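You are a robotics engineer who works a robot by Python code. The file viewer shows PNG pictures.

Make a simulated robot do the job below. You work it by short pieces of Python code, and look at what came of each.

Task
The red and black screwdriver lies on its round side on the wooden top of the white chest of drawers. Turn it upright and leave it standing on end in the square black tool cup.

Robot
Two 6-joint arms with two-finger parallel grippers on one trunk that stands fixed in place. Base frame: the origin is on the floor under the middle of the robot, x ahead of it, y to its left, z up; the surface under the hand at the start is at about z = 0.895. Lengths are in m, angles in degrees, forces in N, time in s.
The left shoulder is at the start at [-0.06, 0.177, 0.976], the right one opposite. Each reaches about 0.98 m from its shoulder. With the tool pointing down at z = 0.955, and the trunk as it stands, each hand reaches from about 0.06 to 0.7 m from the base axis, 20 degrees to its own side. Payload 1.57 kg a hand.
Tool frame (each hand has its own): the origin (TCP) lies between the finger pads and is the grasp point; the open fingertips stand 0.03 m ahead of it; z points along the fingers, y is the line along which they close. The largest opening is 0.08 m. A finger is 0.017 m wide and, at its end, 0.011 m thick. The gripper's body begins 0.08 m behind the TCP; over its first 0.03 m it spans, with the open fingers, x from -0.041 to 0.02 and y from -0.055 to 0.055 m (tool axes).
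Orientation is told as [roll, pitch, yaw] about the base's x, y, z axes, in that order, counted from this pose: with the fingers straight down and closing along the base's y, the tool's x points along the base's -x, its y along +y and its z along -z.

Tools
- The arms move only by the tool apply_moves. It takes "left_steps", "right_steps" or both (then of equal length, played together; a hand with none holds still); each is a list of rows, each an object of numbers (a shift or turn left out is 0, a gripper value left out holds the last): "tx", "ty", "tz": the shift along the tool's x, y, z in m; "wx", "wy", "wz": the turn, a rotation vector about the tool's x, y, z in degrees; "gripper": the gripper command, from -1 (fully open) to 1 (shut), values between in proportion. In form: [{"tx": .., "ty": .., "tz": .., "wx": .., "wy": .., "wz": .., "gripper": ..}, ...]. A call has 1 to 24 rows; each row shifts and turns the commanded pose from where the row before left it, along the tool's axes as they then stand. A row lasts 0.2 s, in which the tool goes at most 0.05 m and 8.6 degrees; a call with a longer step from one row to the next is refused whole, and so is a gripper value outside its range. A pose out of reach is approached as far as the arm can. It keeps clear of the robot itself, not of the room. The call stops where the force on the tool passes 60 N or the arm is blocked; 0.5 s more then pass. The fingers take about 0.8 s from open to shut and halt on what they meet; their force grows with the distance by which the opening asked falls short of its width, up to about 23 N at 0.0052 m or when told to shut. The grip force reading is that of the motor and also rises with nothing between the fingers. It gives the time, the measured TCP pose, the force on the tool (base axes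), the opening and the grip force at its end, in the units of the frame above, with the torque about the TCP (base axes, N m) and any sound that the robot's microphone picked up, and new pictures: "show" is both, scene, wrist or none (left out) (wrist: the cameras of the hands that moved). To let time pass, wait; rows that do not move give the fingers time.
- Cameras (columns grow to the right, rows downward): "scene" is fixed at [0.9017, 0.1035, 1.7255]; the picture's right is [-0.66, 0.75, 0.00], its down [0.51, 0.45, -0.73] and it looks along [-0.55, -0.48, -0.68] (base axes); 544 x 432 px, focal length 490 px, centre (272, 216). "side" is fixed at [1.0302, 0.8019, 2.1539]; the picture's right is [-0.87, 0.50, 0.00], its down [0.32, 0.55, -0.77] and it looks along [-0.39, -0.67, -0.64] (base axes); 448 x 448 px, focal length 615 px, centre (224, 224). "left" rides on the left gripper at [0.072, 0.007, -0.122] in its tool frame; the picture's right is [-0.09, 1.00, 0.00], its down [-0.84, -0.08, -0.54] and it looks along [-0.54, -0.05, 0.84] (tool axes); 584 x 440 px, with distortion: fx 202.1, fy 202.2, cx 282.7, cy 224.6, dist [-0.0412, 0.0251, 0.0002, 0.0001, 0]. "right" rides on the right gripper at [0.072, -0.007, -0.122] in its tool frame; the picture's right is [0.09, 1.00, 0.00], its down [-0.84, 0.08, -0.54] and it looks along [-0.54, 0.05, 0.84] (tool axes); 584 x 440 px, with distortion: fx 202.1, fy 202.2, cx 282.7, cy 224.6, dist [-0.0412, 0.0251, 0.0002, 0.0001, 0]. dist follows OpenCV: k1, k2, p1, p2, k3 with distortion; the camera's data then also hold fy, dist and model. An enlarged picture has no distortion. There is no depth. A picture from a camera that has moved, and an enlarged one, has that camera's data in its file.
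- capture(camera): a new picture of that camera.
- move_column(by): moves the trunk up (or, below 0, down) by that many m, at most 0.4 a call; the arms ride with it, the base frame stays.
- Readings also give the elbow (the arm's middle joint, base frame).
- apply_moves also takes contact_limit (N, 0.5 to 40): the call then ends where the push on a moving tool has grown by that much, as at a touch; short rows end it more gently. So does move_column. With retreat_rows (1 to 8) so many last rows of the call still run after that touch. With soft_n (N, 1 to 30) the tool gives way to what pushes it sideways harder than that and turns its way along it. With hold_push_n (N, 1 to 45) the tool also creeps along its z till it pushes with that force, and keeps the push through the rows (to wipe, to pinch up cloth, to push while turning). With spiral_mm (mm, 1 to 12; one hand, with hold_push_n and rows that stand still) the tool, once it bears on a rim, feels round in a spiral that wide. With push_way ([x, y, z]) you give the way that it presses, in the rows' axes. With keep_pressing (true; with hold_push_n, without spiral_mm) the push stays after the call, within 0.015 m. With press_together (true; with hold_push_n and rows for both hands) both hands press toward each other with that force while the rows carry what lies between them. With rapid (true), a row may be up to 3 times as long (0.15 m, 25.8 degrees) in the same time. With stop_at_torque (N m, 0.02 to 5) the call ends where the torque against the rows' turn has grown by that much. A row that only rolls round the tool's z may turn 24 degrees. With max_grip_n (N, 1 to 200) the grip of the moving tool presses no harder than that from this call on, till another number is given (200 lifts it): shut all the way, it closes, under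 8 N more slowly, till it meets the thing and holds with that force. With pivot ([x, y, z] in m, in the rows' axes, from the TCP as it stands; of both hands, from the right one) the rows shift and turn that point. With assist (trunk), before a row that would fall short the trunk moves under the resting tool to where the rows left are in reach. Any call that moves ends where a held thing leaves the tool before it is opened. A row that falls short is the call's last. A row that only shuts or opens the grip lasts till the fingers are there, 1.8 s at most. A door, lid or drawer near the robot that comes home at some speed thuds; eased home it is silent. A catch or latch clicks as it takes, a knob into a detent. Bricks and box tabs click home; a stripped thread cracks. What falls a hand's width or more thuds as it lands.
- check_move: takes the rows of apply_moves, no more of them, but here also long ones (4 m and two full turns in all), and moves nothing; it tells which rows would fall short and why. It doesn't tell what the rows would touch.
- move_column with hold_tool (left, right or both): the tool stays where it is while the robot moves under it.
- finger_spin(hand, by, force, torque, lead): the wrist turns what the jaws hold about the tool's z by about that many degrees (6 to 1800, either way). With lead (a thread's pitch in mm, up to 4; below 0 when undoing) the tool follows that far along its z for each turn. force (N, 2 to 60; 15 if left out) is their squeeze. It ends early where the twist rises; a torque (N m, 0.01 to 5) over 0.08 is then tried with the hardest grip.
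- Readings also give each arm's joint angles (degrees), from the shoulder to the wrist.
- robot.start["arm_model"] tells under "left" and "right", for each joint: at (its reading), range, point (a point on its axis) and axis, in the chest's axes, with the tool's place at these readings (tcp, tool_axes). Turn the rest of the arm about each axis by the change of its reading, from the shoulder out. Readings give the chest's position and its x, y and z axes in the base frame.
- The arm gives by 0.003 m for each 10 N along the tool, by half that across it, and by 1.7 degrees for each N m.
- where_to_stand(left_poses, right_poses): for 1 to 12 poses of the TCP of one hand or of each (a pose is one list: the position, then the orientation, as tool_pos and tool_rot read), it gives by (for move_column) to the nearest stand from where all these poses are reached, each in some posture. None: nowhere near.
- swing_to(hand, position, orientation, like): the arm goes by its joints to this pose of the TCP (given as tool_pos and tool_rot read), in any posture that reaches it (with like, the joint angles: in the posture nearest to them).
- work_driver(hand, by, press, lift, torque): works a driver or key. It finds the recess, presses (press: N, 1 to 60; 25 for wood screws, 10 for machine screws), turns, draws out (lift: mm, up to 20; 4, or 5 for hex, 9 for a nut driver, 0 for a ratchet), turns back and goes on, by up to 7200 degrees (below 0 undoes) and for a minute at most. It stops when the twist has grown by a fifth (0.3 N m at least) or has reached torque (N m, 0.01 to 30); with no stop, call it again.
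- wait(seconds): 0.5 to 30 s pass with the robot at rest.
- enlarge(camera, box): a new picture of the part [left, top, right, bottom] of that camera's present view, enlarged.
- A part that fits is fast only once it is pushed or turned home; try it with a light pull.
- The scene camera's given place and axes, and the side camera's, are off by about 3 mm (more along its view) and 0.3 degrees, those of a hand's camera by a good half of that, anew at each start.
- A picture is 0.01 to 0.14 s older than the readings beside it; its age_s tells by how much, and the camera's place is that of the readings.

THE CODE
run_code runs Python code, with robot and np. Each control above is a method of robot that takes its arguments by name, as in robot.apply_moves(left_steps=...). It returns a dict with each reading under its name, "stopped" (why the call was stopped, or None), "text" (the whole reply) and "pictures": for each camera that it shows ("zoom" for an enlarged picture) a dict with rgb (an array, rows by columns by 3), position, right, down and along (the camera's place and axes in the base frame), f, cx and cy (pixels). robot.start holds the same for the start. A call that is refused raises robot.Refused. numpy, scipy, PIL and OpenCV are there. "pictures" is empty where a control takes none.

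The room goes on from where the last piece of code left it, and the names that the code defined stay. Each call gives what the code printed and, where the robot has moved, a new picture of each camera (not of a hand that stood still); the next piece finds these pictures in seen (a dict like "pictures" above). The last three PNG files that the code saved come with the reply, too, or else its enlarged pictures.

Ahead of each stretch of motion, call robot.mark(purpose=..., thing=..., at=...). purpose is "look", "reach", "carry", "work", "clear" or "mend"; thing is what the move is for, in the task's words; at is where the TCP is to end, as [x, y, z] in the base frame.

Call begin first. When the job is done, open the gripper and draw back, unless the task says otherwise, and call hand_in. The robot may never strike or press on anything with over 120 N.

Request:
begin()

```text
The code runs in /workdir/runs/start0.
time: 0.0
left_tool_pos: [0.3497, -0.018, 1.2974]
left_tool_rot: [0.1, 0.0, 0.0]
left_ft_force: [-1.0, 0.3, 0.2]
left_wrist_torque: [0.0, -0.03, -0.02]
left_grip_width: 0.08
left_finger_force: 0.0
left_joint angles: [-31.3, 21.6, 0.0, 28.2, -4.6, 82.4, 31.6]
left_elbow: [0.0937, 0.1108, 1.2752]
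right_tool_pos: [0.3068, -0.4316, 1.244]
right_tool_rot: [-0.1, 0.0, 0.0]
right_ft_force: [0.1, 0.7, 0.5]
right_wrist_torque: [-0.01, 0.0, 0.03]
right_grip_width: 0.08
right_finger_force: 0.1
right_joint angles: [41.6, 5.8, 0.0, 51.9, 5.9, 83.4, -42.0]
right_elbow: [0.0165, -0.2004, 1.3091]
trunk travel left (down, up): [-0.26, 0.068]
chest position: [-0.0897, -0.0003, 0.9817]
chest axes: [[0.9881, -0.0002, -0.1538], [0.0002, 1.0, 0.0], [0.1538, 0.0, 0.9881]]
at 0 s; pictures: scene, right, left, side
```

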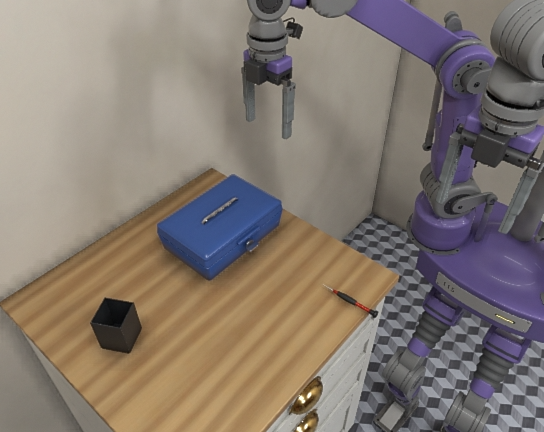

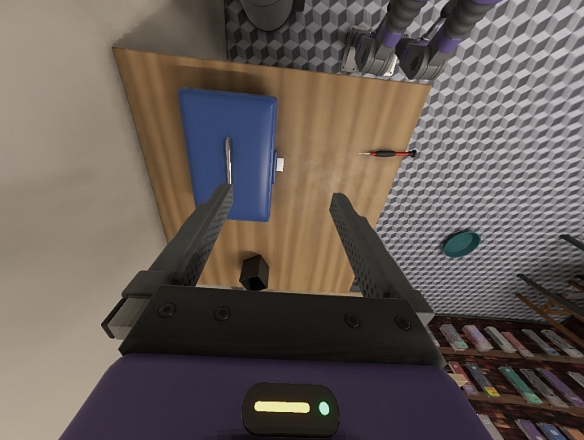

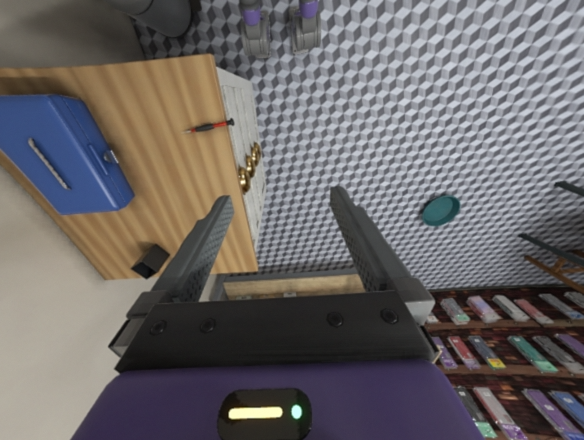

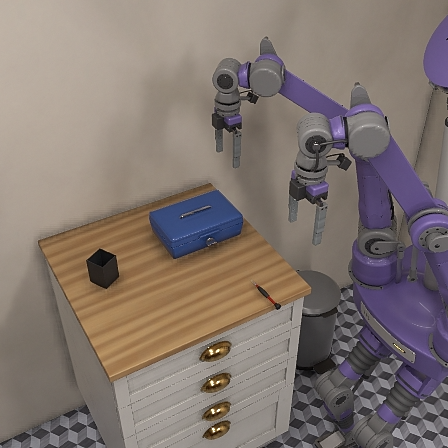

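```python
import numpy as np, json
from PIL import Image
print(robot.start.keys())
for k,v in robot.start['pictures'].items():
    print(k,{a:(b if a!='rgb' else b.shape) for a,b in v.items()})
print(robot.start['arm_model'])
Z={}
Z['sd_scene']=robot.enlarge(camera='scene',box=[305,262,395,334])['pictures']['zoom']
Z['cup_scene']=robot.enlarge(camera='scene',box=[72,288,162,360])['pictures']['zoom']
Z['sd_side']=robot.enlarge(camera='side',box=[232,260,307,335])['pictures']['zoom']
for k,v in Z.items():
    print(k,{a:(b if a!='rgb' else b.shape) for a,b in v.items()})
```

```text
dict_keys(['stopped', 'text', 'time', 'left_tool_pos', 'left_tool_rot', 'left_ft_force', 'left_wrist_torque', 'left_grip_width', 'left_finger_force', 'left_joint angles', 'left_elbow', 'right_tool_pos', 'right_tool_rot', 'right_ft_force', 'right_wrist_torque', 'right_grip_width', 'right_finger_force', 'right_joint angles', 'right_elbow', 'trunk travel left (down, up)', 'chest position', 'chest axes', 'pictures', 'arm_model'])
scene {'position': array([0.9017, 0.1035, 1.7255]), 'right': array([-0.6588,  0.7524,  0.    ]), 'down': array([ 0.5124,  0.4486, -0.7323]), 'along': array([-0.5509, -0.4824, -0.681 ]), 'f': 490.5, 'cx': 272.0, 'cy': 216.0, 'age_s': 0.08, 'rgb': (432, 544, 3)}
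right {'position': array([ 0.2342, -0.4387,  1.3635]), 'right': array([-0.0908,  0.9959,  0.0017]), 'down': array([0.8374, 0.0754, 0.5413]), 'along': array([ 0.5391,  0.0506, -0.8408]), 'f': 202.1, 'cx': 282.7, 'cy': 224.6, 'fy': 202.2, 'dist': array([-0.0412,  0.0251,  0.0002,  0.0001,  0.    ]), 'model': 'radial', 'age_s': 0.044, 'rgb': (440, 584, 3)}
left {'position': array([ 0.2793, -0.0116,  1.4199]), 'right': array([9.210e-02, 9.957e-01, 7.000e-04]), 'down': array([ 0.8364, -0.0777,  0.5425]), 'along': array([ 0.5402, -0.0495, -0.84  ]), 'f': 202.1, 'cx': 282.7, 'cy': 224.6, 'fy': 202.2, 'dist': array([-0.0412,  0.0251,  0.0002,  0.0001,  0.    ]), 'model': 'radial', 'age_s': 0.033, 'rgb': (440, 584, 3)}
side {'position': array([1.0302, 0.8019, 2.1539]), 'right': array([-0.8653,  0.5012,  0.    ]), 'down': array([ 0.319 ,  0.5507, -0.7713]), 'along': array([-0.3866, -0.6675, -0.6364]), 'f': 615.4, 'cx': 224.0, 'cy': 224.0, 'age_s': 0.06, 'rgb': (448, 448, 3)}
{'left': {'at': [-31.31, 21.56, 0.0, 28.22, -4.63, 82.44, 31.6], 'range': [[-129.0, 129.0], [-52.0, 84.0], [0.0, 0.0], [28.0, 167.0], [-164.0, 164.0], [-115.0, 115.0], [-172.0, 172.0]], 'point': [[0.03, 0.1766, -0.1619], [0.03, 0.1766, 0.0], [0.0623, 0.1569, 0.0958], [0.1377, 0.111, 0.3192], [0.2657, 0.0332, 0.5983], [0.3512, -0.0188, 0.5983], [0.3612, -0.0188, 0.5341]], 'axis': [[0.0, 0.0, 1.0], [0.0, 0.0, 0.0], [0.0, 0.0, 0.0], [0.0, 0.0, 0.0], [-0.8544, 0.5197, 0.0], [0.518, 0.8516, 0.0806], [-0.1539, 0.0, 0.9881]], 'slides': [False, False, False, False, False, False, False], 'tcp': [0.385, -0.0188, 0.3809], 'tool_axes': [[-0.9881, 0.0002, -0.1539], [0.0002, 1.0, 0.0], [0.1539, 0.0, -0.9881]]}, 'right': {'at': [41.62, 5.82, 0.0, 51.94, 5.91, 83.39, -41.95], 'range': [[-129.0, 129.0], [-52.0, 84.0], [0.0, 0.0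], [28.0, 167.0], [-164.0, 164.0], [-115.0, 115.0], [-172.0, 172.0]], 'point': [[0.03, -0.1766, -0.1619], [0.03, -0.1766, 0.0], [0.0378, -0.1835, 0.1024], [0.056, -0.1997, 0.3414], [0.2425, -0.3653, 0.5367], [0.3172, -0.4318, 0.5367], [0.3272, -0.4318, 0.4725]], 'axis': [[0.0, 0.0, -1.0], [0.0, 0.0, 0.0], [0.0, 0.0, 0.0], [0.0, 0.0, 0.0], [0.7476, -0.6642, 0.0], [0.6607, 0.7436, 0.103], [0.154, 0.0, -0.9881]], 'slides': [False, False, False, False, False, False, False], 'tcp': [0.3511, -0.4318, 0.3194], 'tool_axes': [[-0.9881, 0.0002, -0.154], [0.0002, 1.0, 0.0], [0.154, 0.0, -0.9881]]}}
sd_scene {'position': array([0.9017, 0.1035, 1.7255]), 'right': array([-0.6588,  0.7524,  0.    ]), 'down': array([ 0.5124,  0.4486, -0.7323]), 'along': array([-0.5509, -0.4824, -0.681 ]), 'f': 2942.7, 'cx': -196.0, 'cy': -276.0, 'age_s': 0.08, 'rgb': (432, 544, 3)}
cup_scene {'position': array([0.9017, 0.1035, 1.7255]), 'right': array([-0.6588,  0.7524,  0.    ]), 'down': array([ 0.5124,  0.4486, -0.7323]), 'along': array([-0.5509, -0.4824, -0.681 ]), 'f': 2942.7, 'cx': 1202.0, 'cy': -432.0, 'age_s': 0.08, 'rgb': (432, 544, 3)}
sd_side {'position': array([1.0302, 0.8019, 2.1539]), 'right': array([-0.8653,  0.5012,  0.    ]), 'down': array([ 0.319 ,  0.5507, -0.7713]), 'along': array([-0.3866, -0.6675, -0.6364]), 'f': 3676.2, 'cx': -47.8, 'cy': -215.0, 'age_s': 0.06, 'rgb': (448, 448, 3)}
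at 0 s; pictures: 002_zoom.png, 003_zoom.png, 004_zoom.png
```

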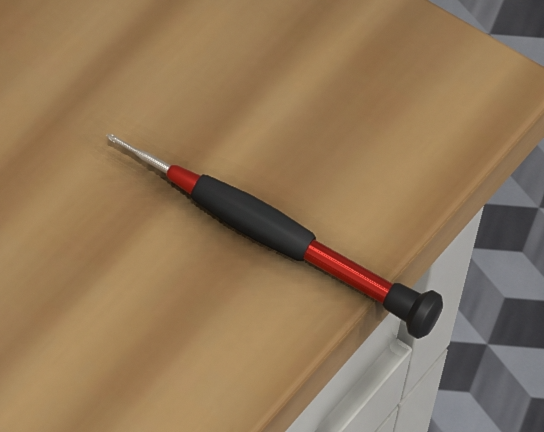

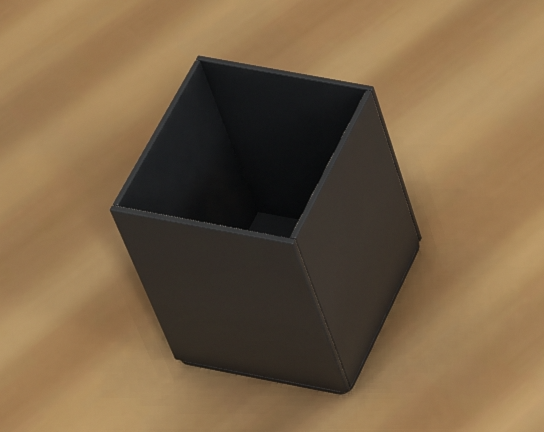

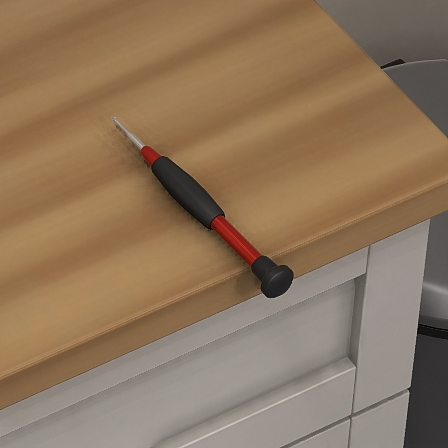

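```python
Z['cup_side']=robot.enlarge(camera='side',box=[65,232,140,307])['pictures']['zoom']
Z['sd_right']=robot.enlarge(camera='right',box=[340,117,437,190])['pictures']['zoom']
Z['sd_left']=robot.enlarge(camera='left',box=[162,90,259,163])['pictures']['zoom']
for k in ['cup_side','sd_right','sd_left']:
    v=Z[k];print(k,{a:(b if a!='rgb' else b.shape) for a,b in v.items()})
```

```text
cup_side {'position': array([1.0302, 0.8019, 2.1539]), 'right': array([-0.8653,  0.5012,  0.    ]), 'down': array([ 0.319 ,  0.5507, -0.7713]), 'along': array([-0.3866, -0.6675, -0.6364]), 'f': 3676.2, 'cx': 949.8, 'cy': -47.8, 'age_s': 0.06, 'rgb': (448, 448, 3)}
sd_right {'position': array([ 0.2342, -0.4387,  1.3635]), 'right': array([-0.0908,  0.9959,  0.0017]), 'down': array([0.8374, 0.0754, 0.5413]), 'along': array([ 0.5391,  0.0506, -0.8408]), 'f': 1187.9, 'cx': -338.3, 'cy': 645.2, 'age_s': 0.044, 'rgb': (443, 584, 3)}
sd_left {'position': array([ 0.2793, -0.0116,  1.4199]), 'right': array([9.210e-02, 9.957e-01, 7.000e-04]), 'down': array([ 0.8364, -0.0777,  0.5425]), 'along': array([ 0.5402, -0.0495, -0.84  ]), 'f': 1191.7, 'cx': 724.4, 'cy': 807.4, 'age_s': 0.033, 'rgb': (443, 584, 3)}
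at 0 s; pictures: 005_zoom.png, 006_zoom.png, 007_zoom.png
```

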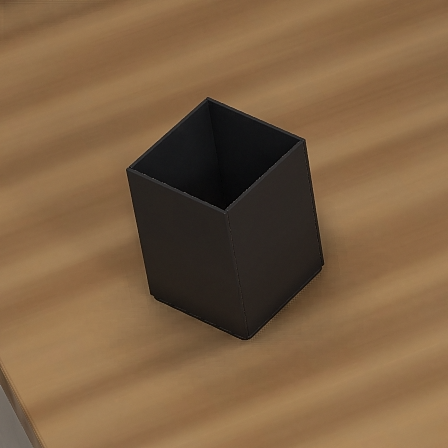

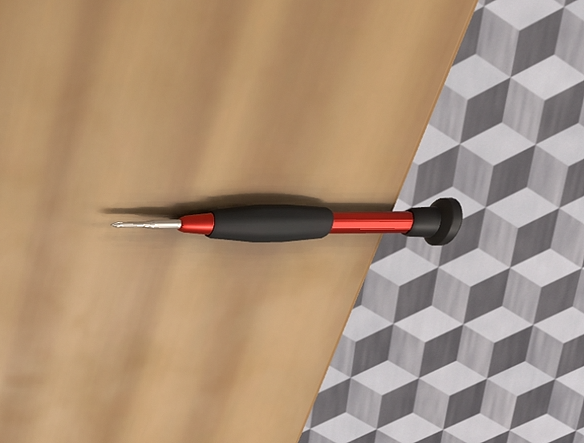

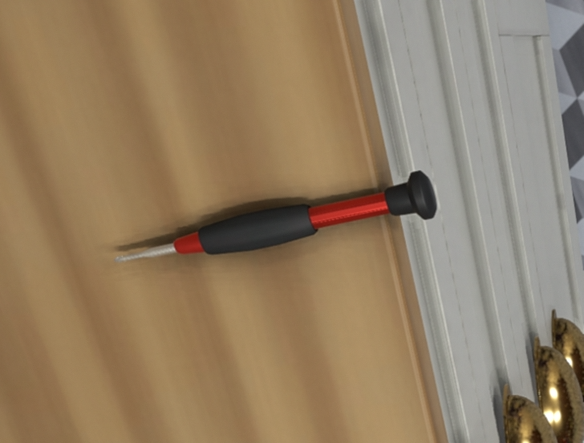

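```python
def ray(c,uv):
    d=c['along']+c['right']*(uv[0]-c['cx'])/c['f']+c['down']*(uv[1]-c['cy'])/c['f']
    return np.array(c['position']),d/np.linalg.norm(d)
def tri(obs):
    A=np.zeros((3,3));b=np.zeros(3);R=[]
    for c,uv in obs:
        o,d=ray(c,uv);M=np.eye(3)-np.outer(d,d);A+=M;b+=M@o;R.append((o,M))
    p=np.linalg.solve(A,b)
    return p,[round(np.linalg.norm(M@(p-o))*1000,1) for o,M in R]
def onz(c,uv,z):
    o,d=ray(c,uv);return o+d*(z-o[2])/d[2]
def proj(c,p):
    v=np.array(p)-c['position'];w=v@c['along']
    return np.array([c['cx']+c['f']*(v@c['right'])/w,c['cy']+c['f']*(v@c['down'])/w])
np.set_printoptions(precision=4,suppress=True)
K=['sd_scene','sd_side','sd_right','sd_left']
pts={'tip':[(108,136),(114,119),(111,225),(115,260)],
'red0':[(169,171),(144,149),(181,223),(175,246)],
'blk0':[(197,186),(157,164),(211,223),(202,241)],
'blk1':[(311,247),(219,222),(332,222),(313,217)],
'red1':[(390,293),(259,263),(412,222),(388,202)],
'end':[(430,316),(280,283),(455,222),(430,195)]}
P={}
for n,l in pts.items():
    p,e=tri([(Z[k],uv) for k,uv in zip(K,l)]);P[n]=p;print(n,p,e, tri([(Z[k],uv) for k,uv in list(zip(K,l))[2:]]))
cup={'a':[(199,56),(208,97)],'b':[(373,87),(305,139)],'c':[(296,241),(226,212)],'d':[(111,208),(126,169)],'cb':[(349,392),(248,340)]}
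C={}
for n,l in cup.items():
    p,e=tri([(Z['cup_scene'],l[0]),(Z['cup_side'],l[1])]);C[n]=p;print(n,p,e)
Z['cup_right']=robot.enlarge(camera='right',box=[206,236,303,309])['pictures']['zoom']
Z['cup_left']=robot.enlarge(camera='left',box=[102,225,199,298])['pictures']['zoom']
```

```text
tip [ 0.3282 -0.2575  0.901 ] [np.float64(2.5), np.float64(2.7), np.float64(1.5), np.float64(4.0)] (array([ 0.3292, -0.2597,  0.9023]), [np.float64(1.8), np.float64(1.8)])
red0 [ 0.3259 -0.2321  0.9007] [np.float64(2.3), np.float64(1.8), np.float64(1.3), np.float64(3.7)] (array([ 0.3262, -0.2339,  0.9028]), [np.float64(2.0), np.float64(2.0)])
blk0 [ 0.3251 -0.2209  0.9005] [np.float64(2.6), np.float64(2.0), np.float64(1.5), np.float64(3.8)] (array([ 0.3254, -0.2227,  0.9028]), [np.float64(2.1), np.float64(2.1)])
blk1 [ 0.3205 -0.1752  0.9   ] [np.float64(2.2), np.float64(2.3), np.float64(1.3), np.float64(3.8)] (array([ 0.3211, -0.177 ,  0.9019]), [np.float64(2.1), np.float64(2.1)])
red1 [ 0.3182 -0.1446  0.8989] [np.float64(2.3), np.float64(2.1), np.float64(1.4), np.float64(4.0)] (array([ 0.3186, -0.1466,  0.9013]), [np.float64(2.2), np.float64(2.2)])
end [ 0.3171 -0.1285  0.8991] [np.float64(1.8), np.float64(1.6), np.float64(1.9), np.float64(3.5)] (array([ 0.3175, -0.1299,  0.9005]), [np.float64(2.5), np.float64(2.5)])
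a [ 0.678  -0.5142  0.9792] [np.float64(0.8), np.float64(0.8)]
b [ 0.6495 -0.4624  0.98  ] [np.float64(0.8), np.float64(0.8)]
c [ 0.7003 -0.4326  0.9814] [np.float64(1.1), np.float64(1.1)]
d [ 0.7292 -0.4868  0.9782] [np.float64(1.1), np.float64(1.1)]
cb [ 0.6996 -0.4359  0.894 ] [np.float64(1.0), np.float64(1.0)]
at 0 s; pictures: 008_zoom.png, 009_zoom.png
```

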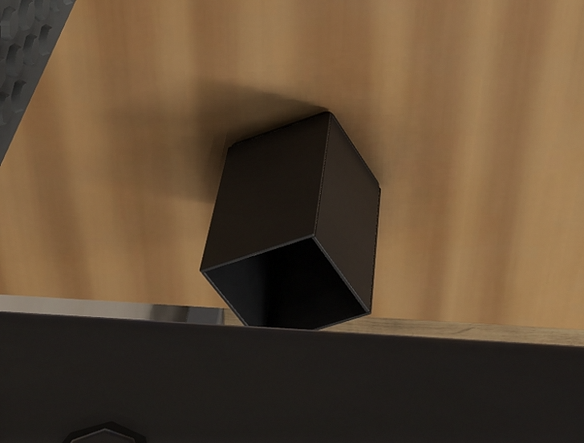

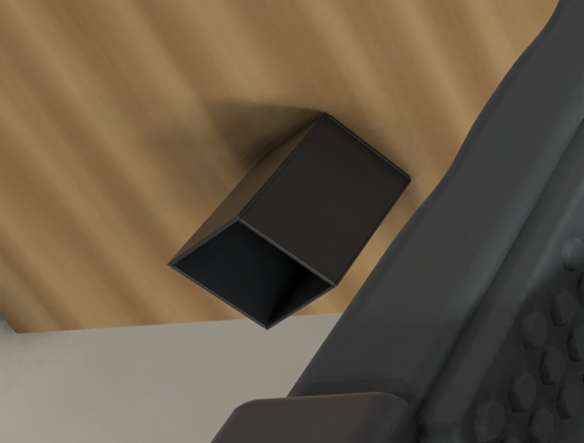

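```python
Z['f_scene']=robot.enlarge(camera='scene',box=[225,72,315,144])['pictures']['zoom']
Z['f_side']=robot.enlarge(camera='side',box=[272,178,347,253])['pictures']['zoom']
Z['f_right']=robot.enlarge(camera='right',box=[190,160,390,310])['pictures']['zoom']
# cup with all four cameras
cup4={'a':[(199,56),(208,97),(200,271),(168,265)],'b':[(373,87),(305,139),(315,235),(238,217)],'c':[(296,241),(226,212),(372,313),(335,285)]}
for n,l in cup4.items():
    p,e=tri([(Z[k],uv) for k,uv in zip(['cup_scene','cup_side','cup_right','cup_left'],l)]);print(n,p,np.array(e))
print(tri([(Z['cup_scene'],(111,208)),(Z['cup_side'],(126,169)),(Z['cup_left'],(268,329))]))
```

```text
a [ 0.6779 -0.5178  0.9783] [2.4 1.9 1.8 2.9]
b [ 0.6492 -0.4657  0.9788] [2.1 1.6 1.4 2.7]
c [ 0.6997 -0.4374  0.9787] [2.7 1.7 1.3 3.1]
(array([ 0.7293, -0.4872,  0.9796]), [np.float64(1.5), np.float64(1.8), np.float64(2.5)])
at 0 s; pictures: 010_zoom.png, 011_zoom.png, 012_zoom.png
```

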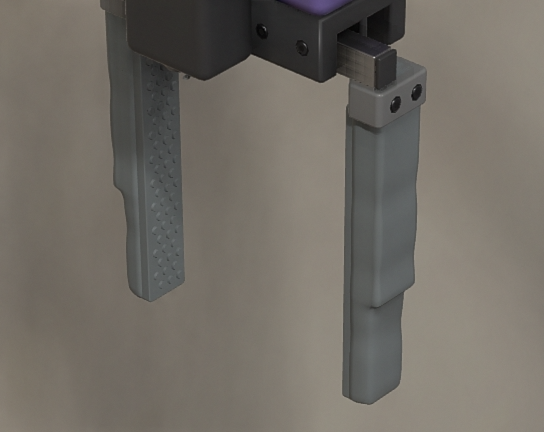

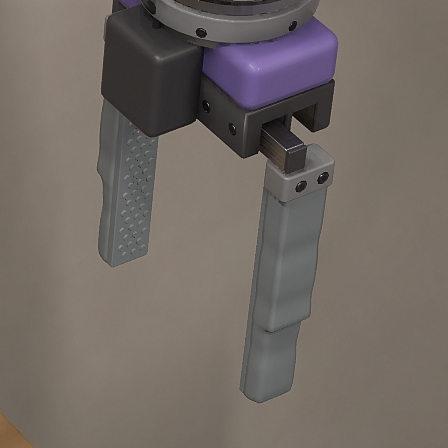

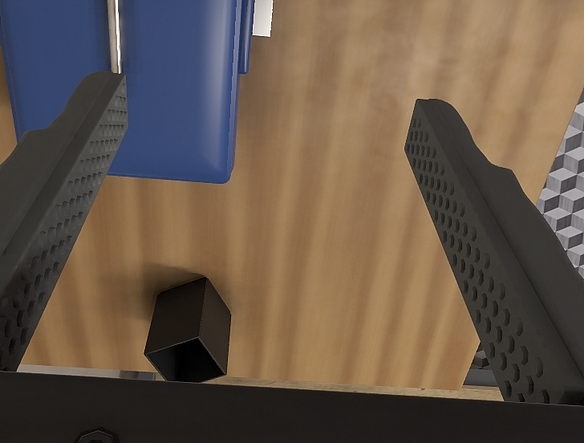

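```python
from scipy.spatial.transform import Rotation as Rot, Slerp
R0=np.diag([-1.,1,-1]); ez=np.array([0,0,1.])
def rpy2R(r): return Rot.from_euler('xyz',r,degrees=True).as_matrix()@R0
def R2rpy(R): return Rot.from_matrix(R@R0.T).as_euler('xyz',degrees=True)
def unit(v): v=np.array(v,float); return v/np.linalg.norm(v)
def rows_from(p0,Ra,poses,grips=None):
    rows=[];p=np.array(p0);R=Ra
    for i,(q,Q) in enumerate(poses):
        t=R.T@(q-p);w=Rot.from_matrix(R.T@Q).as_rotvec(degrees=True)
        r=dict(tx=float(t[0]),ty=float(t[1]),tz=float(t[2]),wx=float(w[0]),wy=float(w[1]),wz=float(w[2]))
        if grips is not None and grips[i] is not None: r['gripper']=float(grips[i])
        rows.append(r);p=q;R=Q
    return rows
def stat(rows): return (max(np.linalg.norm([r['tx'],r['ty'],r['tz']]) for r in rows),max(np.linalg.norm([r['wx'],r['wy'],r['wz']]) for r in rows))
def slerp(A,B,s): return Slerp([0,1],Rot.from_matrix([A,B]))(float(np.clip(s,0,1))).as_matrix()
def ease(t,a=0.25):
    t=np.clip(t,0,1);v=1/(1-a)
    return v*t*t/(2*a) if t<a else (1-v*(1-t)**2/(2*a) if t>1-a else v*(t-a/2))
def bez(Ps,s):
    Ps=[np.array(p,float) for p in Ps]
    while len(Ps)>1: Ps=[(1-s)*a+s*b for a,b in zip(Ps[:-1],Ps[1:])]
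    return Ps[0]
def gval(w): return 1-2*w/0.08
def frameR(u,up,th):
    s,c=np.sin(np.radians(th)),np.cos(np.radians(th))
    z=-u*s-up*c;x=-u*c+up*s
    return np.column_stack([x,np.cross(z,x),z])
sc=robot.start['pictures']['scene'];sd=robot.start['pictures']['side']
print('box',[tri([(sc,a),(sd,b)])[0] for a,b in [((207,263),(171,242)),((281,203),(241,212)),((158,227),(150,209)),((233,176),(214,189))]])
print('table corners',tri([(sc,(399,276)),(sd,(310,288))]),tri([(sc,(213,168)),(sd,(209,184))]),tri([(sc,(0,303)),(sd,(39,241))]))
TH=30
u=P['end']-P['tip'];u[2]=0;u=unit(u)
Rg=frameR(u,ez,TH)
corner=P['tip']+u*0.105;corner[2]=0.896
pg=corner-Rg@np.array([-0.0085,0,0.03])
print('grasp',pg,R2rpy(Rg))
cc=np.array([0.689,-0.4765,0.979]);h=unit([0.080,-0.023,0])
def place_pose(tip,lean):
    l=np.radians(lean);uu=ez*np.cos(l)+h*np.sin(l);up=-h*np.cos(l)+ez*np.sin(l)
    R=frameR(uu,up,TH);return tip-R@tip_t,R
tip_t=Rg.T@(np.array([*P['tip'][:2],0.902])-pg);print('tip in tool',tip_t)
p0=np.array(robot.start['right_tool_pos']);Ra=rpy2R(robot.start['right_tool_rot'])
pre=pg+ez*0.05
ph,Rh=place_pose(np.array([*(cc+h*0.005)[:2],1.005]),5)
pf,Rf=place_pose(np.array([*(cc+h*0.017)[:2],0.898]),10)
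print(ph,R2rpy(Rh),pf,R2rpy(Rf))
rows=rows_from(p0,Ra,[(pre,Rg),(pg,Rg),(pre,Rg),(ph,Rh),(pf,Rf)])
print(robot.check_move(right_steps=rows)['text'])
```

```text
box [array([ 0.496 , -0.4241,  0.9906]), array([ 0.2581, -0.4321,  0.9943]), array([ 0.4981, -0.5665,  1.0087]), array([ 0.2714, -0.5716,  1.0018])]
table corners (array([ 0.1979, -0.145 ,  0.8997]), [np.float64(1.8), np.float64(1.8)]) (array([ 0.2129, -0.7109,  0.9175]), [np.float64(2.8), np.float64(2.8)]) (array([ 0.8039, -0.7427,  0.8887]), [np.float64(0.1), np.float64(0.1)])
grasp [ 0.3185 -0.1453  0.9262] [ 0.     30.     94.9103]
tip in tool [0.0854 0.     0.0773]
[ 0.68   -0.4739  1.1193] [ -0.     -55.     -16.0399] [ 0.7012 -0.48    1.0131] [  0.     -50.     -16.0399]
every row is in reach
at 0 s; pictures: scene, side
```

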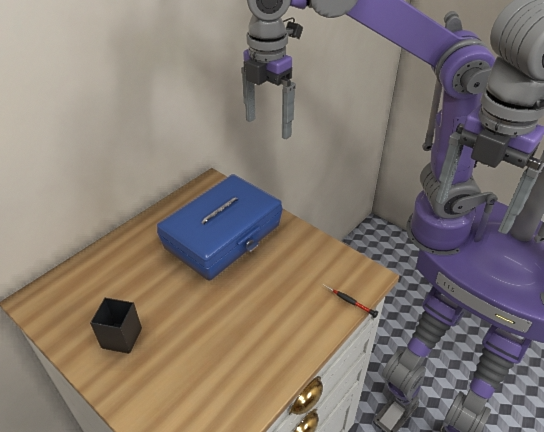

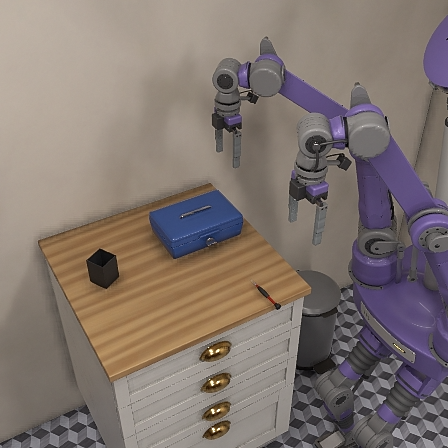

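```python
pre=pg+ez*0.04
N=18
poses=[];grips=[]
for i in range(1,N+1):
    s=ease(i/N,0.2)
    q=bez([p0,p0+np.array([0.005,0.10,-0.10]),pre+np.array([0,-0.04,0.06]),pre],s)
    Q=rpy2R([0,TH*s**1.6,R2rpy(Rg)[2]*s])
    poses.append((q,Q));grips.append(gval(0.08-(0.08-0.034)*min(1,i/10)))
rows=rows_from(p0,Ra,poses,grips);print(stat(rows))
L=np.array([0.35,-0.018,1.297])
for q,Q in poses:
    w=q-0.22*Q[:,2];cam=q+Q@np.array([0.072,0,-0.122])
    dl=min(np.linalg.norm(w-(L+np.array([0,y,z]))) for y in(-0.05,0.05) for z in np.linspace(-0.03,0.2,10))
    print(q,w,cam,round(dl,3))
print(robot.check_move(right_steps=rows)['text'])
```

```text
(np.float64(0.032129698763025405), np.float64(7.217405397020035))
[ 0.3069 -0.4287  1.2411] [ 0.307  -0.4287  1.4611] [ 0.235  -0.4298  1.3631] 0.363
[ 0.3074 -0.4198  1.2324] [ 0.308  -0.4198  1.4524] [ 0.2359 -0.4244  1.3546] 0.354
[ 0.3081 -0.4046  1.2176] [ 0.3104 -0.4043  1.4376] [ 0.2381 -0.4147  1.3404] 0.339
[ 0.3092 -0.3831  1.1972] [ 0.3147 -0.3816  1.4171] [ 0.2426 -0.4003  1.321 ] 0.316
[ 0.3103 -0.3598  1.1755] [ 0.32   -0.356   1.3953] [ 0.2486 -0.3836  1.3008] 0.29
[ 0.3114 -0.3361  1.1538] [ 0.3256 -0.3286  1.3733] [ 0.2557 -0.3653  1.2808] 0.262
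[ 0.3125 -0.3123  1.1323] [ 0.3311 -0.2997  1.3511] [ 0.2636 -0.3456  1.261 ] 0.233
[ 0.3135 -0.2889  1.111 ] [ 0.3361 -0.2694  1.3289] [ 0.2721 -0.3247  1.2416] 0.202
[ 0.3145 -0.266   1.0901] [ 0.3401 -0.2381  1.3068] [ 0.2808 -0.3028  1.2227] 0.171
[ 0.3155 -0.2439  1.0698] [ 0.3427 -0.2063  1.2849] [ 0.2893 -0.28    1.2043] 0.139
[ 0.3163 -0.223   1.0503] [ 0.3436 -0.1746  1.2631] [ 0.2973 -0.2569  1.1865] 0.107
[ 0.317  -0.2037  1.0316] [ 0.3423 -0.1434  1.2417] [ 0.3044 -0.2336  1.1695] 0.08
[ 0.3176 -0.1861  1.014 ] [ 0.3387 -0.1136  1.2206] [ 0.3104 -0.2108  1.1533] 0.066
[ 0.3181 -0.1705  0.9975] [ 0.3324 -0.0858  1.2   ] [ 0.315  -0.1889  1.1379] 0.072
[ 0.3184 -0.158   0.9831] [ 0.324  -0.062   1.1809] [ 0.3177 -0.1694  1.1243] 0.09
[ 0.3185 -0.1504  0.9734] [ 0.3162 -0.0466  1.1674] [ 0.3186 -0.1563  1.115 ] 0.107
[ 0.3185 -0.1465  0.968 ] [ 0.311  -0.0383  1.1594] [ 0.3187 -0.149   1.1096] 0.118
[ 0.3185 -0.1453  0.9662] [ 0.3091 -0.0357  1.1568] [ 0.3186 -0.1467  1.1079] 0.122
every row is in reach
at 0 s; pictures: scene, side
```

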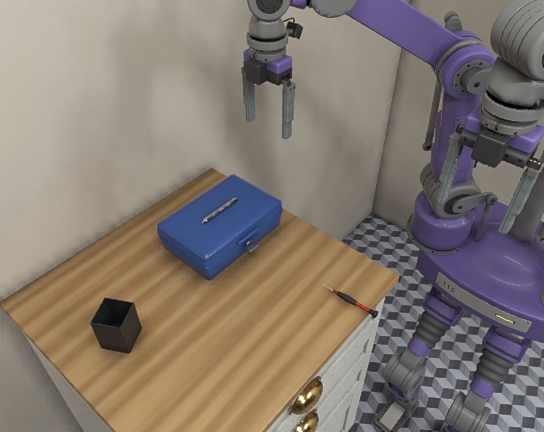

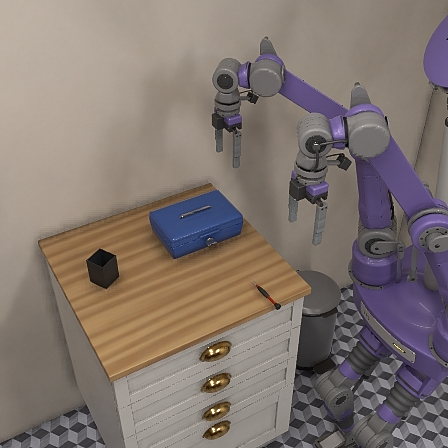

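```python
pre=pg+ez*0.035
poses=[];grips=[]
for i in range(1,N+1):
    s=ease(i/N,0.2)
    q=bez([p0,np.array([0.31,-0.37,1.10]),np.array([0.318,-0.25,0.985]),pre],s)
    Q=rpy2R([0,TH*s**1.8,R2rpy(Rg)[2]*s])
    poses.append((q,Q));grips.append(gval(0.08-(0.08-0.034)*min(1,i/10)))
rows=rows_from(p0,Ra,poses,grips);print(stat(rows))
for q,Q in poses:
    w=q-0.22*Q[:,2];cam=q+Q@np.array([0.072,0,-0.122])
    dl=min(np.linalg.norm(w-(L+np.array([0,y,z]))) for y in(-0.05,0.05) for z in np.linspace(-0.03,0.2,10))
    print(q,w,cam,round(dl,3))
print(robot.check_move(right_steps=rows)['text'])
robot.enlarge(camera='side',box=[190,20,400,230]);
```

```text
(np.float64(0.03207264902001352), np.float64(7.315498205841147))
[ 0.3069 -0.4298  1.2398] [ 0.3069 -0.4298  1.4598] [ 0.2349 -0.431   1.3619] 0.365
[ 0.3072 -0.4242  1.2275] [ 0.3075 -0.4242  1.4475] [ 0.2355 -0.4288  1.3496] 0.359
[ 0.3077 -0.4143  1.2072] [ 0.3091 -0.4141  1.4272] [ 0.2373 -0.4245  1.3297] 0.349
[ 0.3086 -0.3995  1.1803] [ 0.3123 -0.3986  1.4002] [ 0.241  -0.417   1.3035] 0.333
[ 0.3095 -0.3827  1.153 ] [ 0.3167 -0.3799  1.3728] [ 0.2463 -0.4071  1.2774] 0.314
[ 0.3105 -0.3646  1.1269] [ 0.3216 -0.3588  1.3466] [ 0.253  -0.3948  1.2528] 0.292
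[ 0.3116 -0.3455  1.1023] [ 0.3268 -0.3351  1.3215] [ 0.2607 -0.3802  1.2299] 0.268
[ 0.3126 -0.3254  1.0791] [ 0.3317 -0.3089  1.2976] [ 0.2691 -0.3631  1.2085] 0.242
[ 0.3137 -0.3046  1.0575] [ 0.336  -0.2803  1.275 ] [ 0.2779 -0.3436  1.1889] 0.213
[ 0.3147 -0.2832  1.0377] [ 0.3391 -0.2495  1.2537] [ 0.2867 -0.3217  1.1711] 0.182
[ 0.3156 -0.2612  1.0197] [ 0.3406 -0.2168  1.2338] [ 0.2951 -0.2977  1.1551] 0.153
[ 0.3165 -0.239   1.0038] [ 0.3401 -0.1826  1.2151] [ 0.3028 -0.2715  1.141 ] 0.126
[ 0.3172 -0.2166  0.9899] [ 0.3373 -0.1475  1.1978] [ 0.3094 -0.2436  1.1287] 0.106
[ 0.3178 -0.1941  0.9783] [ 0.3317 -0.1119  1.1819] [ 0.3144 -0.2142  1.1185] 0.098
[ 0.3182 -0.1729  0.9694] [ 0.3237 -0.0784  1.1681] [ 0.3175 -0.1854  1.1105] 0.103
[ 0.3184 -0.1575  0.9644] [ 0.3162 -0.0544  1.1587] [ 0.3186 -0.1639  1.1059] 0.114
[ 0.3185 -0.1483  0.9619] [ 0.311  -0.0403  1.1535] [ 0.3187 -0.151   1.1036] 0.123
[ 0.3185 -0.1453  0.9612] [ 0.3091 -0.0357  1.1518] [ 0.3186 -0.1467  1.1029] 0.126
every row is in reach
at 0 s; pictures: scene, side, 018_zoom.png
```

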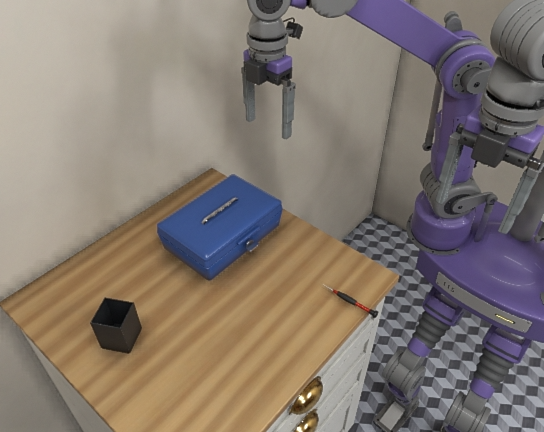

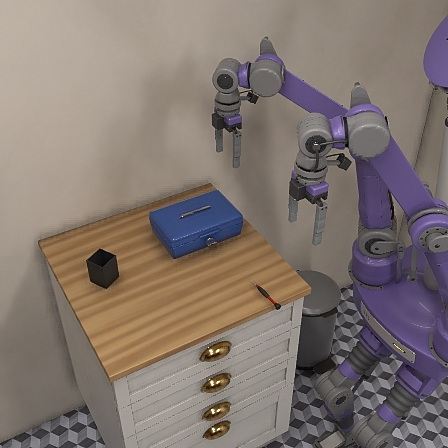

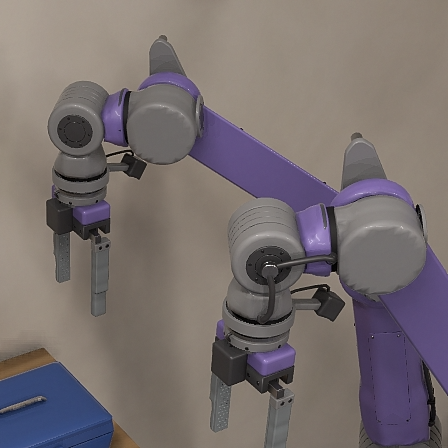

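```python
robot.mark(purpose='reach',thing='red and black screwdriver',at=[float(v) for v in pg])
r=robot.apply_moves(right_steps=rows,show='none');print(r['text'])
cmd=poses[-1]
Z['pre_r']=robot.enlarge(camera='right',box=[202,110,382,246])['pictures']['zoom']
Z['pre_sc']=robot.enlarge(camera='scene',box=[310,240,420,327])['pictures']['zoom']
Z['pre_sd']=robot.enlarge(camera='side',box=[235,240,315,320])['pictures']['zoom']
```

```text
time: 4.1
left_tool_pos: [0.3497, -0.0181, 1.2974]
left_tool_rot: [0.1, 0.0, 0.0]
left_ft_force: [-0.3, 0.5, 0.5]
left_wrist_torque: [0.03, -0.02, 0.0]
left_grip_width: 0.08
left_finger_force: 0.1
left_joint angles: [-31.3, 21.6, 0.0, 28.2, -4.6, 82.4, 31.6]
left_elbow: [0.0937, 0.1108, 1.2752]
right_tool_pos: [0.3189, -0.145, 0.9591]
right_tool_rot: [-0.2, 29.7, 94.9]
right_ft_force: [-0.6, 0.0, 0.4]
right_wrist_torque: [0.01, -0.02, 0.01]
right_grip_width: 0.0339
right_finger_force: 0.0
right_joint angles: [-22.6, -5.2, 0.0, 110.9, -31.6, 91.5, -70.4]
right_elbow: [-0.0359, -0.1869, 1.3172]
right joints allow a turn about the tool's z of: [240.0, -100.0]
trunk travel left (down, up): [-0.26, 0.068]
chest position: [-0.0898, -0.0004, 0.9817]
chest axes: [[0.9881, 0.0, -0.1537], [0.0, 1.0, 0.0001], [0.1537, -0.0001, 0.9881]]
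at 4 s; pictures: scene, right, side, 021_zoom.png, 022_zoom.png, 023_zoom.png
```

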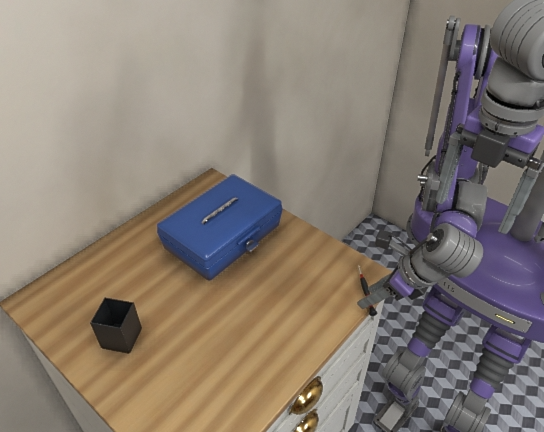

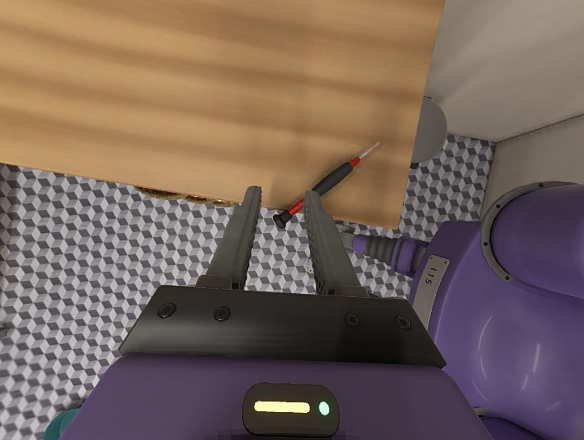

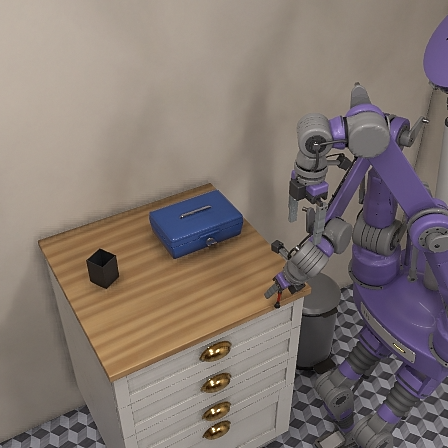

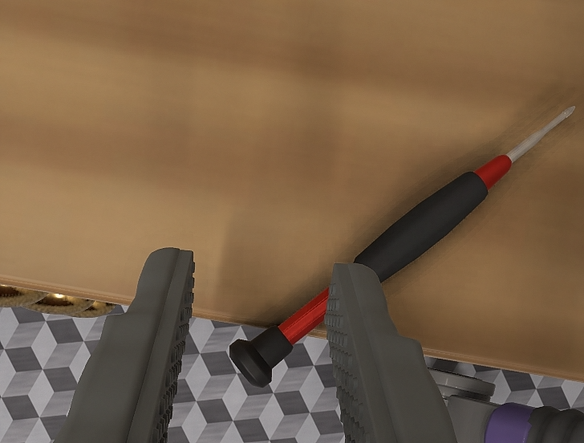

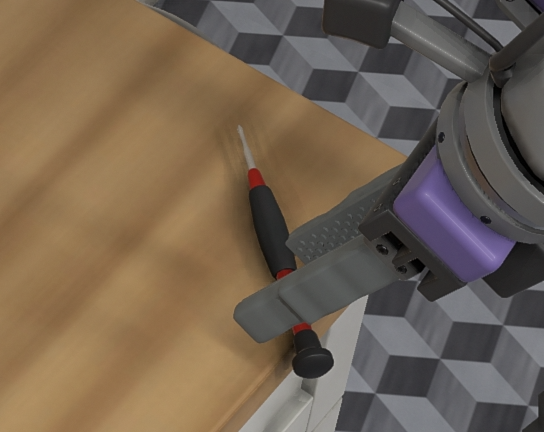

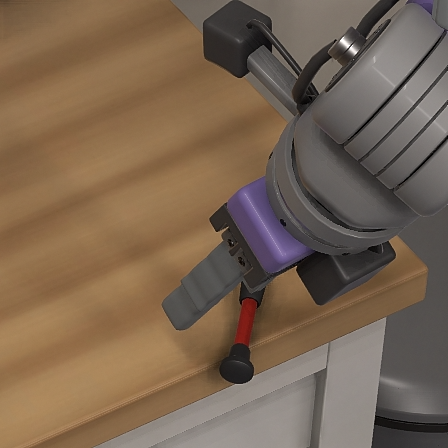

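```python
Z['pre_r2']=robot.enlarge(camera='right',box=[252,120,402,233])['pictures']['zoom']
r2=robot.enlarge(camera='scene',box=[310,240,420,327]);Z['pre_sc2']=r2['pictures']['zoom'];print(r2['text'])
print(np.abs(Z['pre_sc2']['rgb'].astype(int)-Z['pre_sc']['rgb']).max())
for n,l in {'tip':[(575,107),(240,126)],'red0':[(508,158),(253,170)],'blk0':[(479,183),(259,188)],'red1':[(285,334),(303,328)],'end':[(246,366),(314,364)]}.items():
    print(n,tri([(Z['pre_r'],l[0]),(Z['pre_sc'],l[1])]),onz(Z['pre_r'],l[0],0.901))
```

```text
4.94 times; it has an f, cx and cy of its own
6
tip (array([ 0.2372, -0.2272,  0.9122]), [np.float64(2.3), np.float64(2.3)]) [ 0.2313 -0.2345  0.901 ]
red0 (array([ 0.2518, -0.2106,  0.9076]), [np.float64(2.5), np.float64(2.5)]) [ 0.2492 -0.2155  0.901 ]
blk0 (array([ 0.2589, -0.2024,  0.9075]), [np.float64(2.0), np.float64(2.0)]) [ 0.2568 -0.2065  0.901 ]
red1 (array([ 0.3077, -0.1483,  0.9031]), [np.float64(2.3), np.float64(2.3)]) [ 0.3085 -0.1505  0.901 ]
end (array([ 0.3176, -0.1363,  0.8992]), [np.float64(2.6), np.float64(2.6)]) [ 0.3188 -0.1387  0.901 ]
at 4 s; pictures: 025_zoom.png, 026_zoom.png
```

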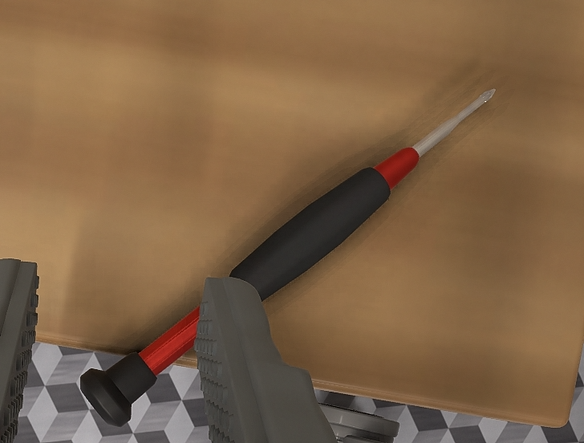

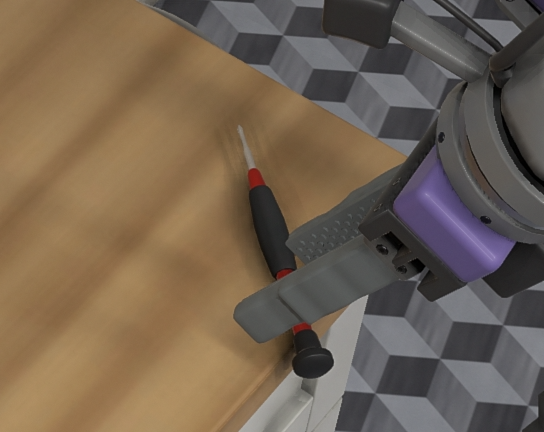

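```python
r=robot.wait(seconds=0.5);print(r['time'],r['right_tool_pos'],r['right_tool_rot'])
Z['pre_r3']=robot.enlarge(camera='right',box=[252,120,402,233])['pictures']['zoom']
Z['pre_sc3']=robot.enlarge(camera='scene',box=[310,240,420,327])['pictures']['zoom']
print(np.abs(Z['pre_sc3']['rgb'].astype(int)-Z['pre_sc']['rgb']).max())
```

```text
4.6 [0.3192, -0.1448, 0.9592] [-0.2, 29.7, 94.9]
69
at 5 s; pictures: scene, side, 028_zoom.png, 029_zoom.png
```

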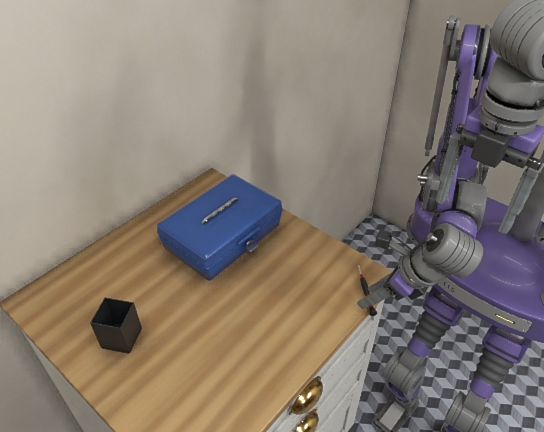

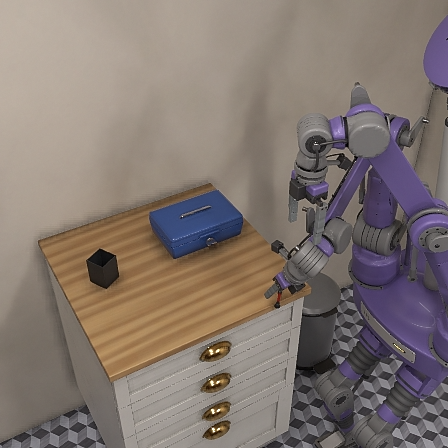

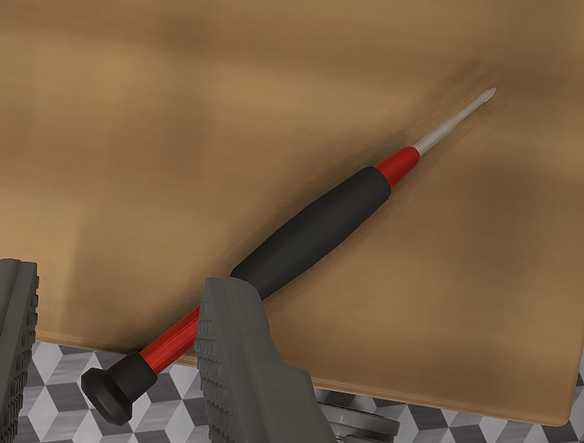

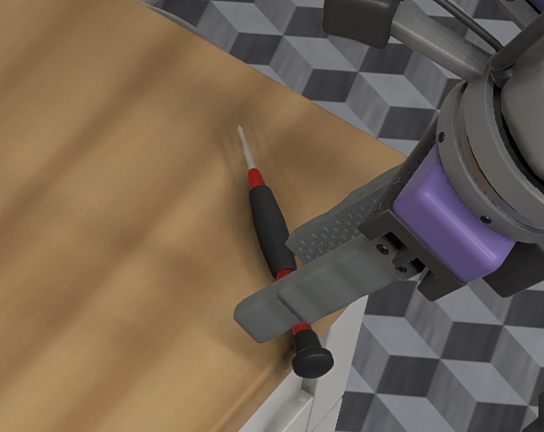

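```python
Z['n_sc']=robot.enlarge(camera='scene',box=[325,255,415,327])['pictures']['zoom']
Z['n_r']=robot.enlarge(camera='right',box=[235,165,332,238])['pictures']['zoom']
Z['n_r2']=robot.enlarge(camera='right',box=[318,130,448,235])['pictures']['zoom']
for k in ['n_sc','n_r','n_r2','pre_r3']:
    v=Z[k];print(k,{a:(b if a!='rgb' else b.shape) for a,b in v.items()})
```

```text
n_sc {'position': array([0.9017, 0.1035, 1.7255]), 'right': array([-0.6588,  0.7524,  0.    ]), 'down': array([ 0.5124,  0.4486, -0.7323]), 'along': array([-0.5509, -0.4824, -0.681 ]), 'f': 2942.7, 'cx': -316.0, 'cy': -234.0, 'age_s': 0.079, 'rgb': (432, 544, 3)}
n_r {'position': array([ 0.3245, -0.1469,  1.1009]), 'right': array([-0.9856, -0.1634,  0.0443]), 'down': array([-0.1607,  0.9854,  0.0569]), 'along': array([-0.0529,  0.049 , -0.9974]), 'f': 1210.1, 'cx': 286.9, 'cy': 360.6, 'age_s': 0.044, 'rgb': (443, 584, 3)}
n_r2 {'position': array([ 0.3245, -0.1469,  1.1009]), 'right': array([-0.9856, -0.1634,  0.0443]), 'down': array([-0.1607,  0.9854,  0.0569]), 'along': array([-0.0529,  0.049 , -0.9974]), 'f': 838.5, 'cx': -130.1, 'cy': 399.1, 'age_s': 0.044, 'rgb': (443, 584, 3)}
pre_r3 {'position': array([ 0.3245, -0.1469,  1.1009]), 'right': array([-0.9856, -0.1634,  0.0443]), 'down': array([-0.1607,  0.9854,  0.0569]), 'along': array([-0.0529,  0.049 , -0.9974]), 'f': 775.2, 'cx': 119.0, 'cy': 409.0, 'age_s': 0.044, 'rgb': (443, 584, 3)}
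at 5 s; pictures: 031_zoom.png, 032_zoom.png, 033_zoom.png
```

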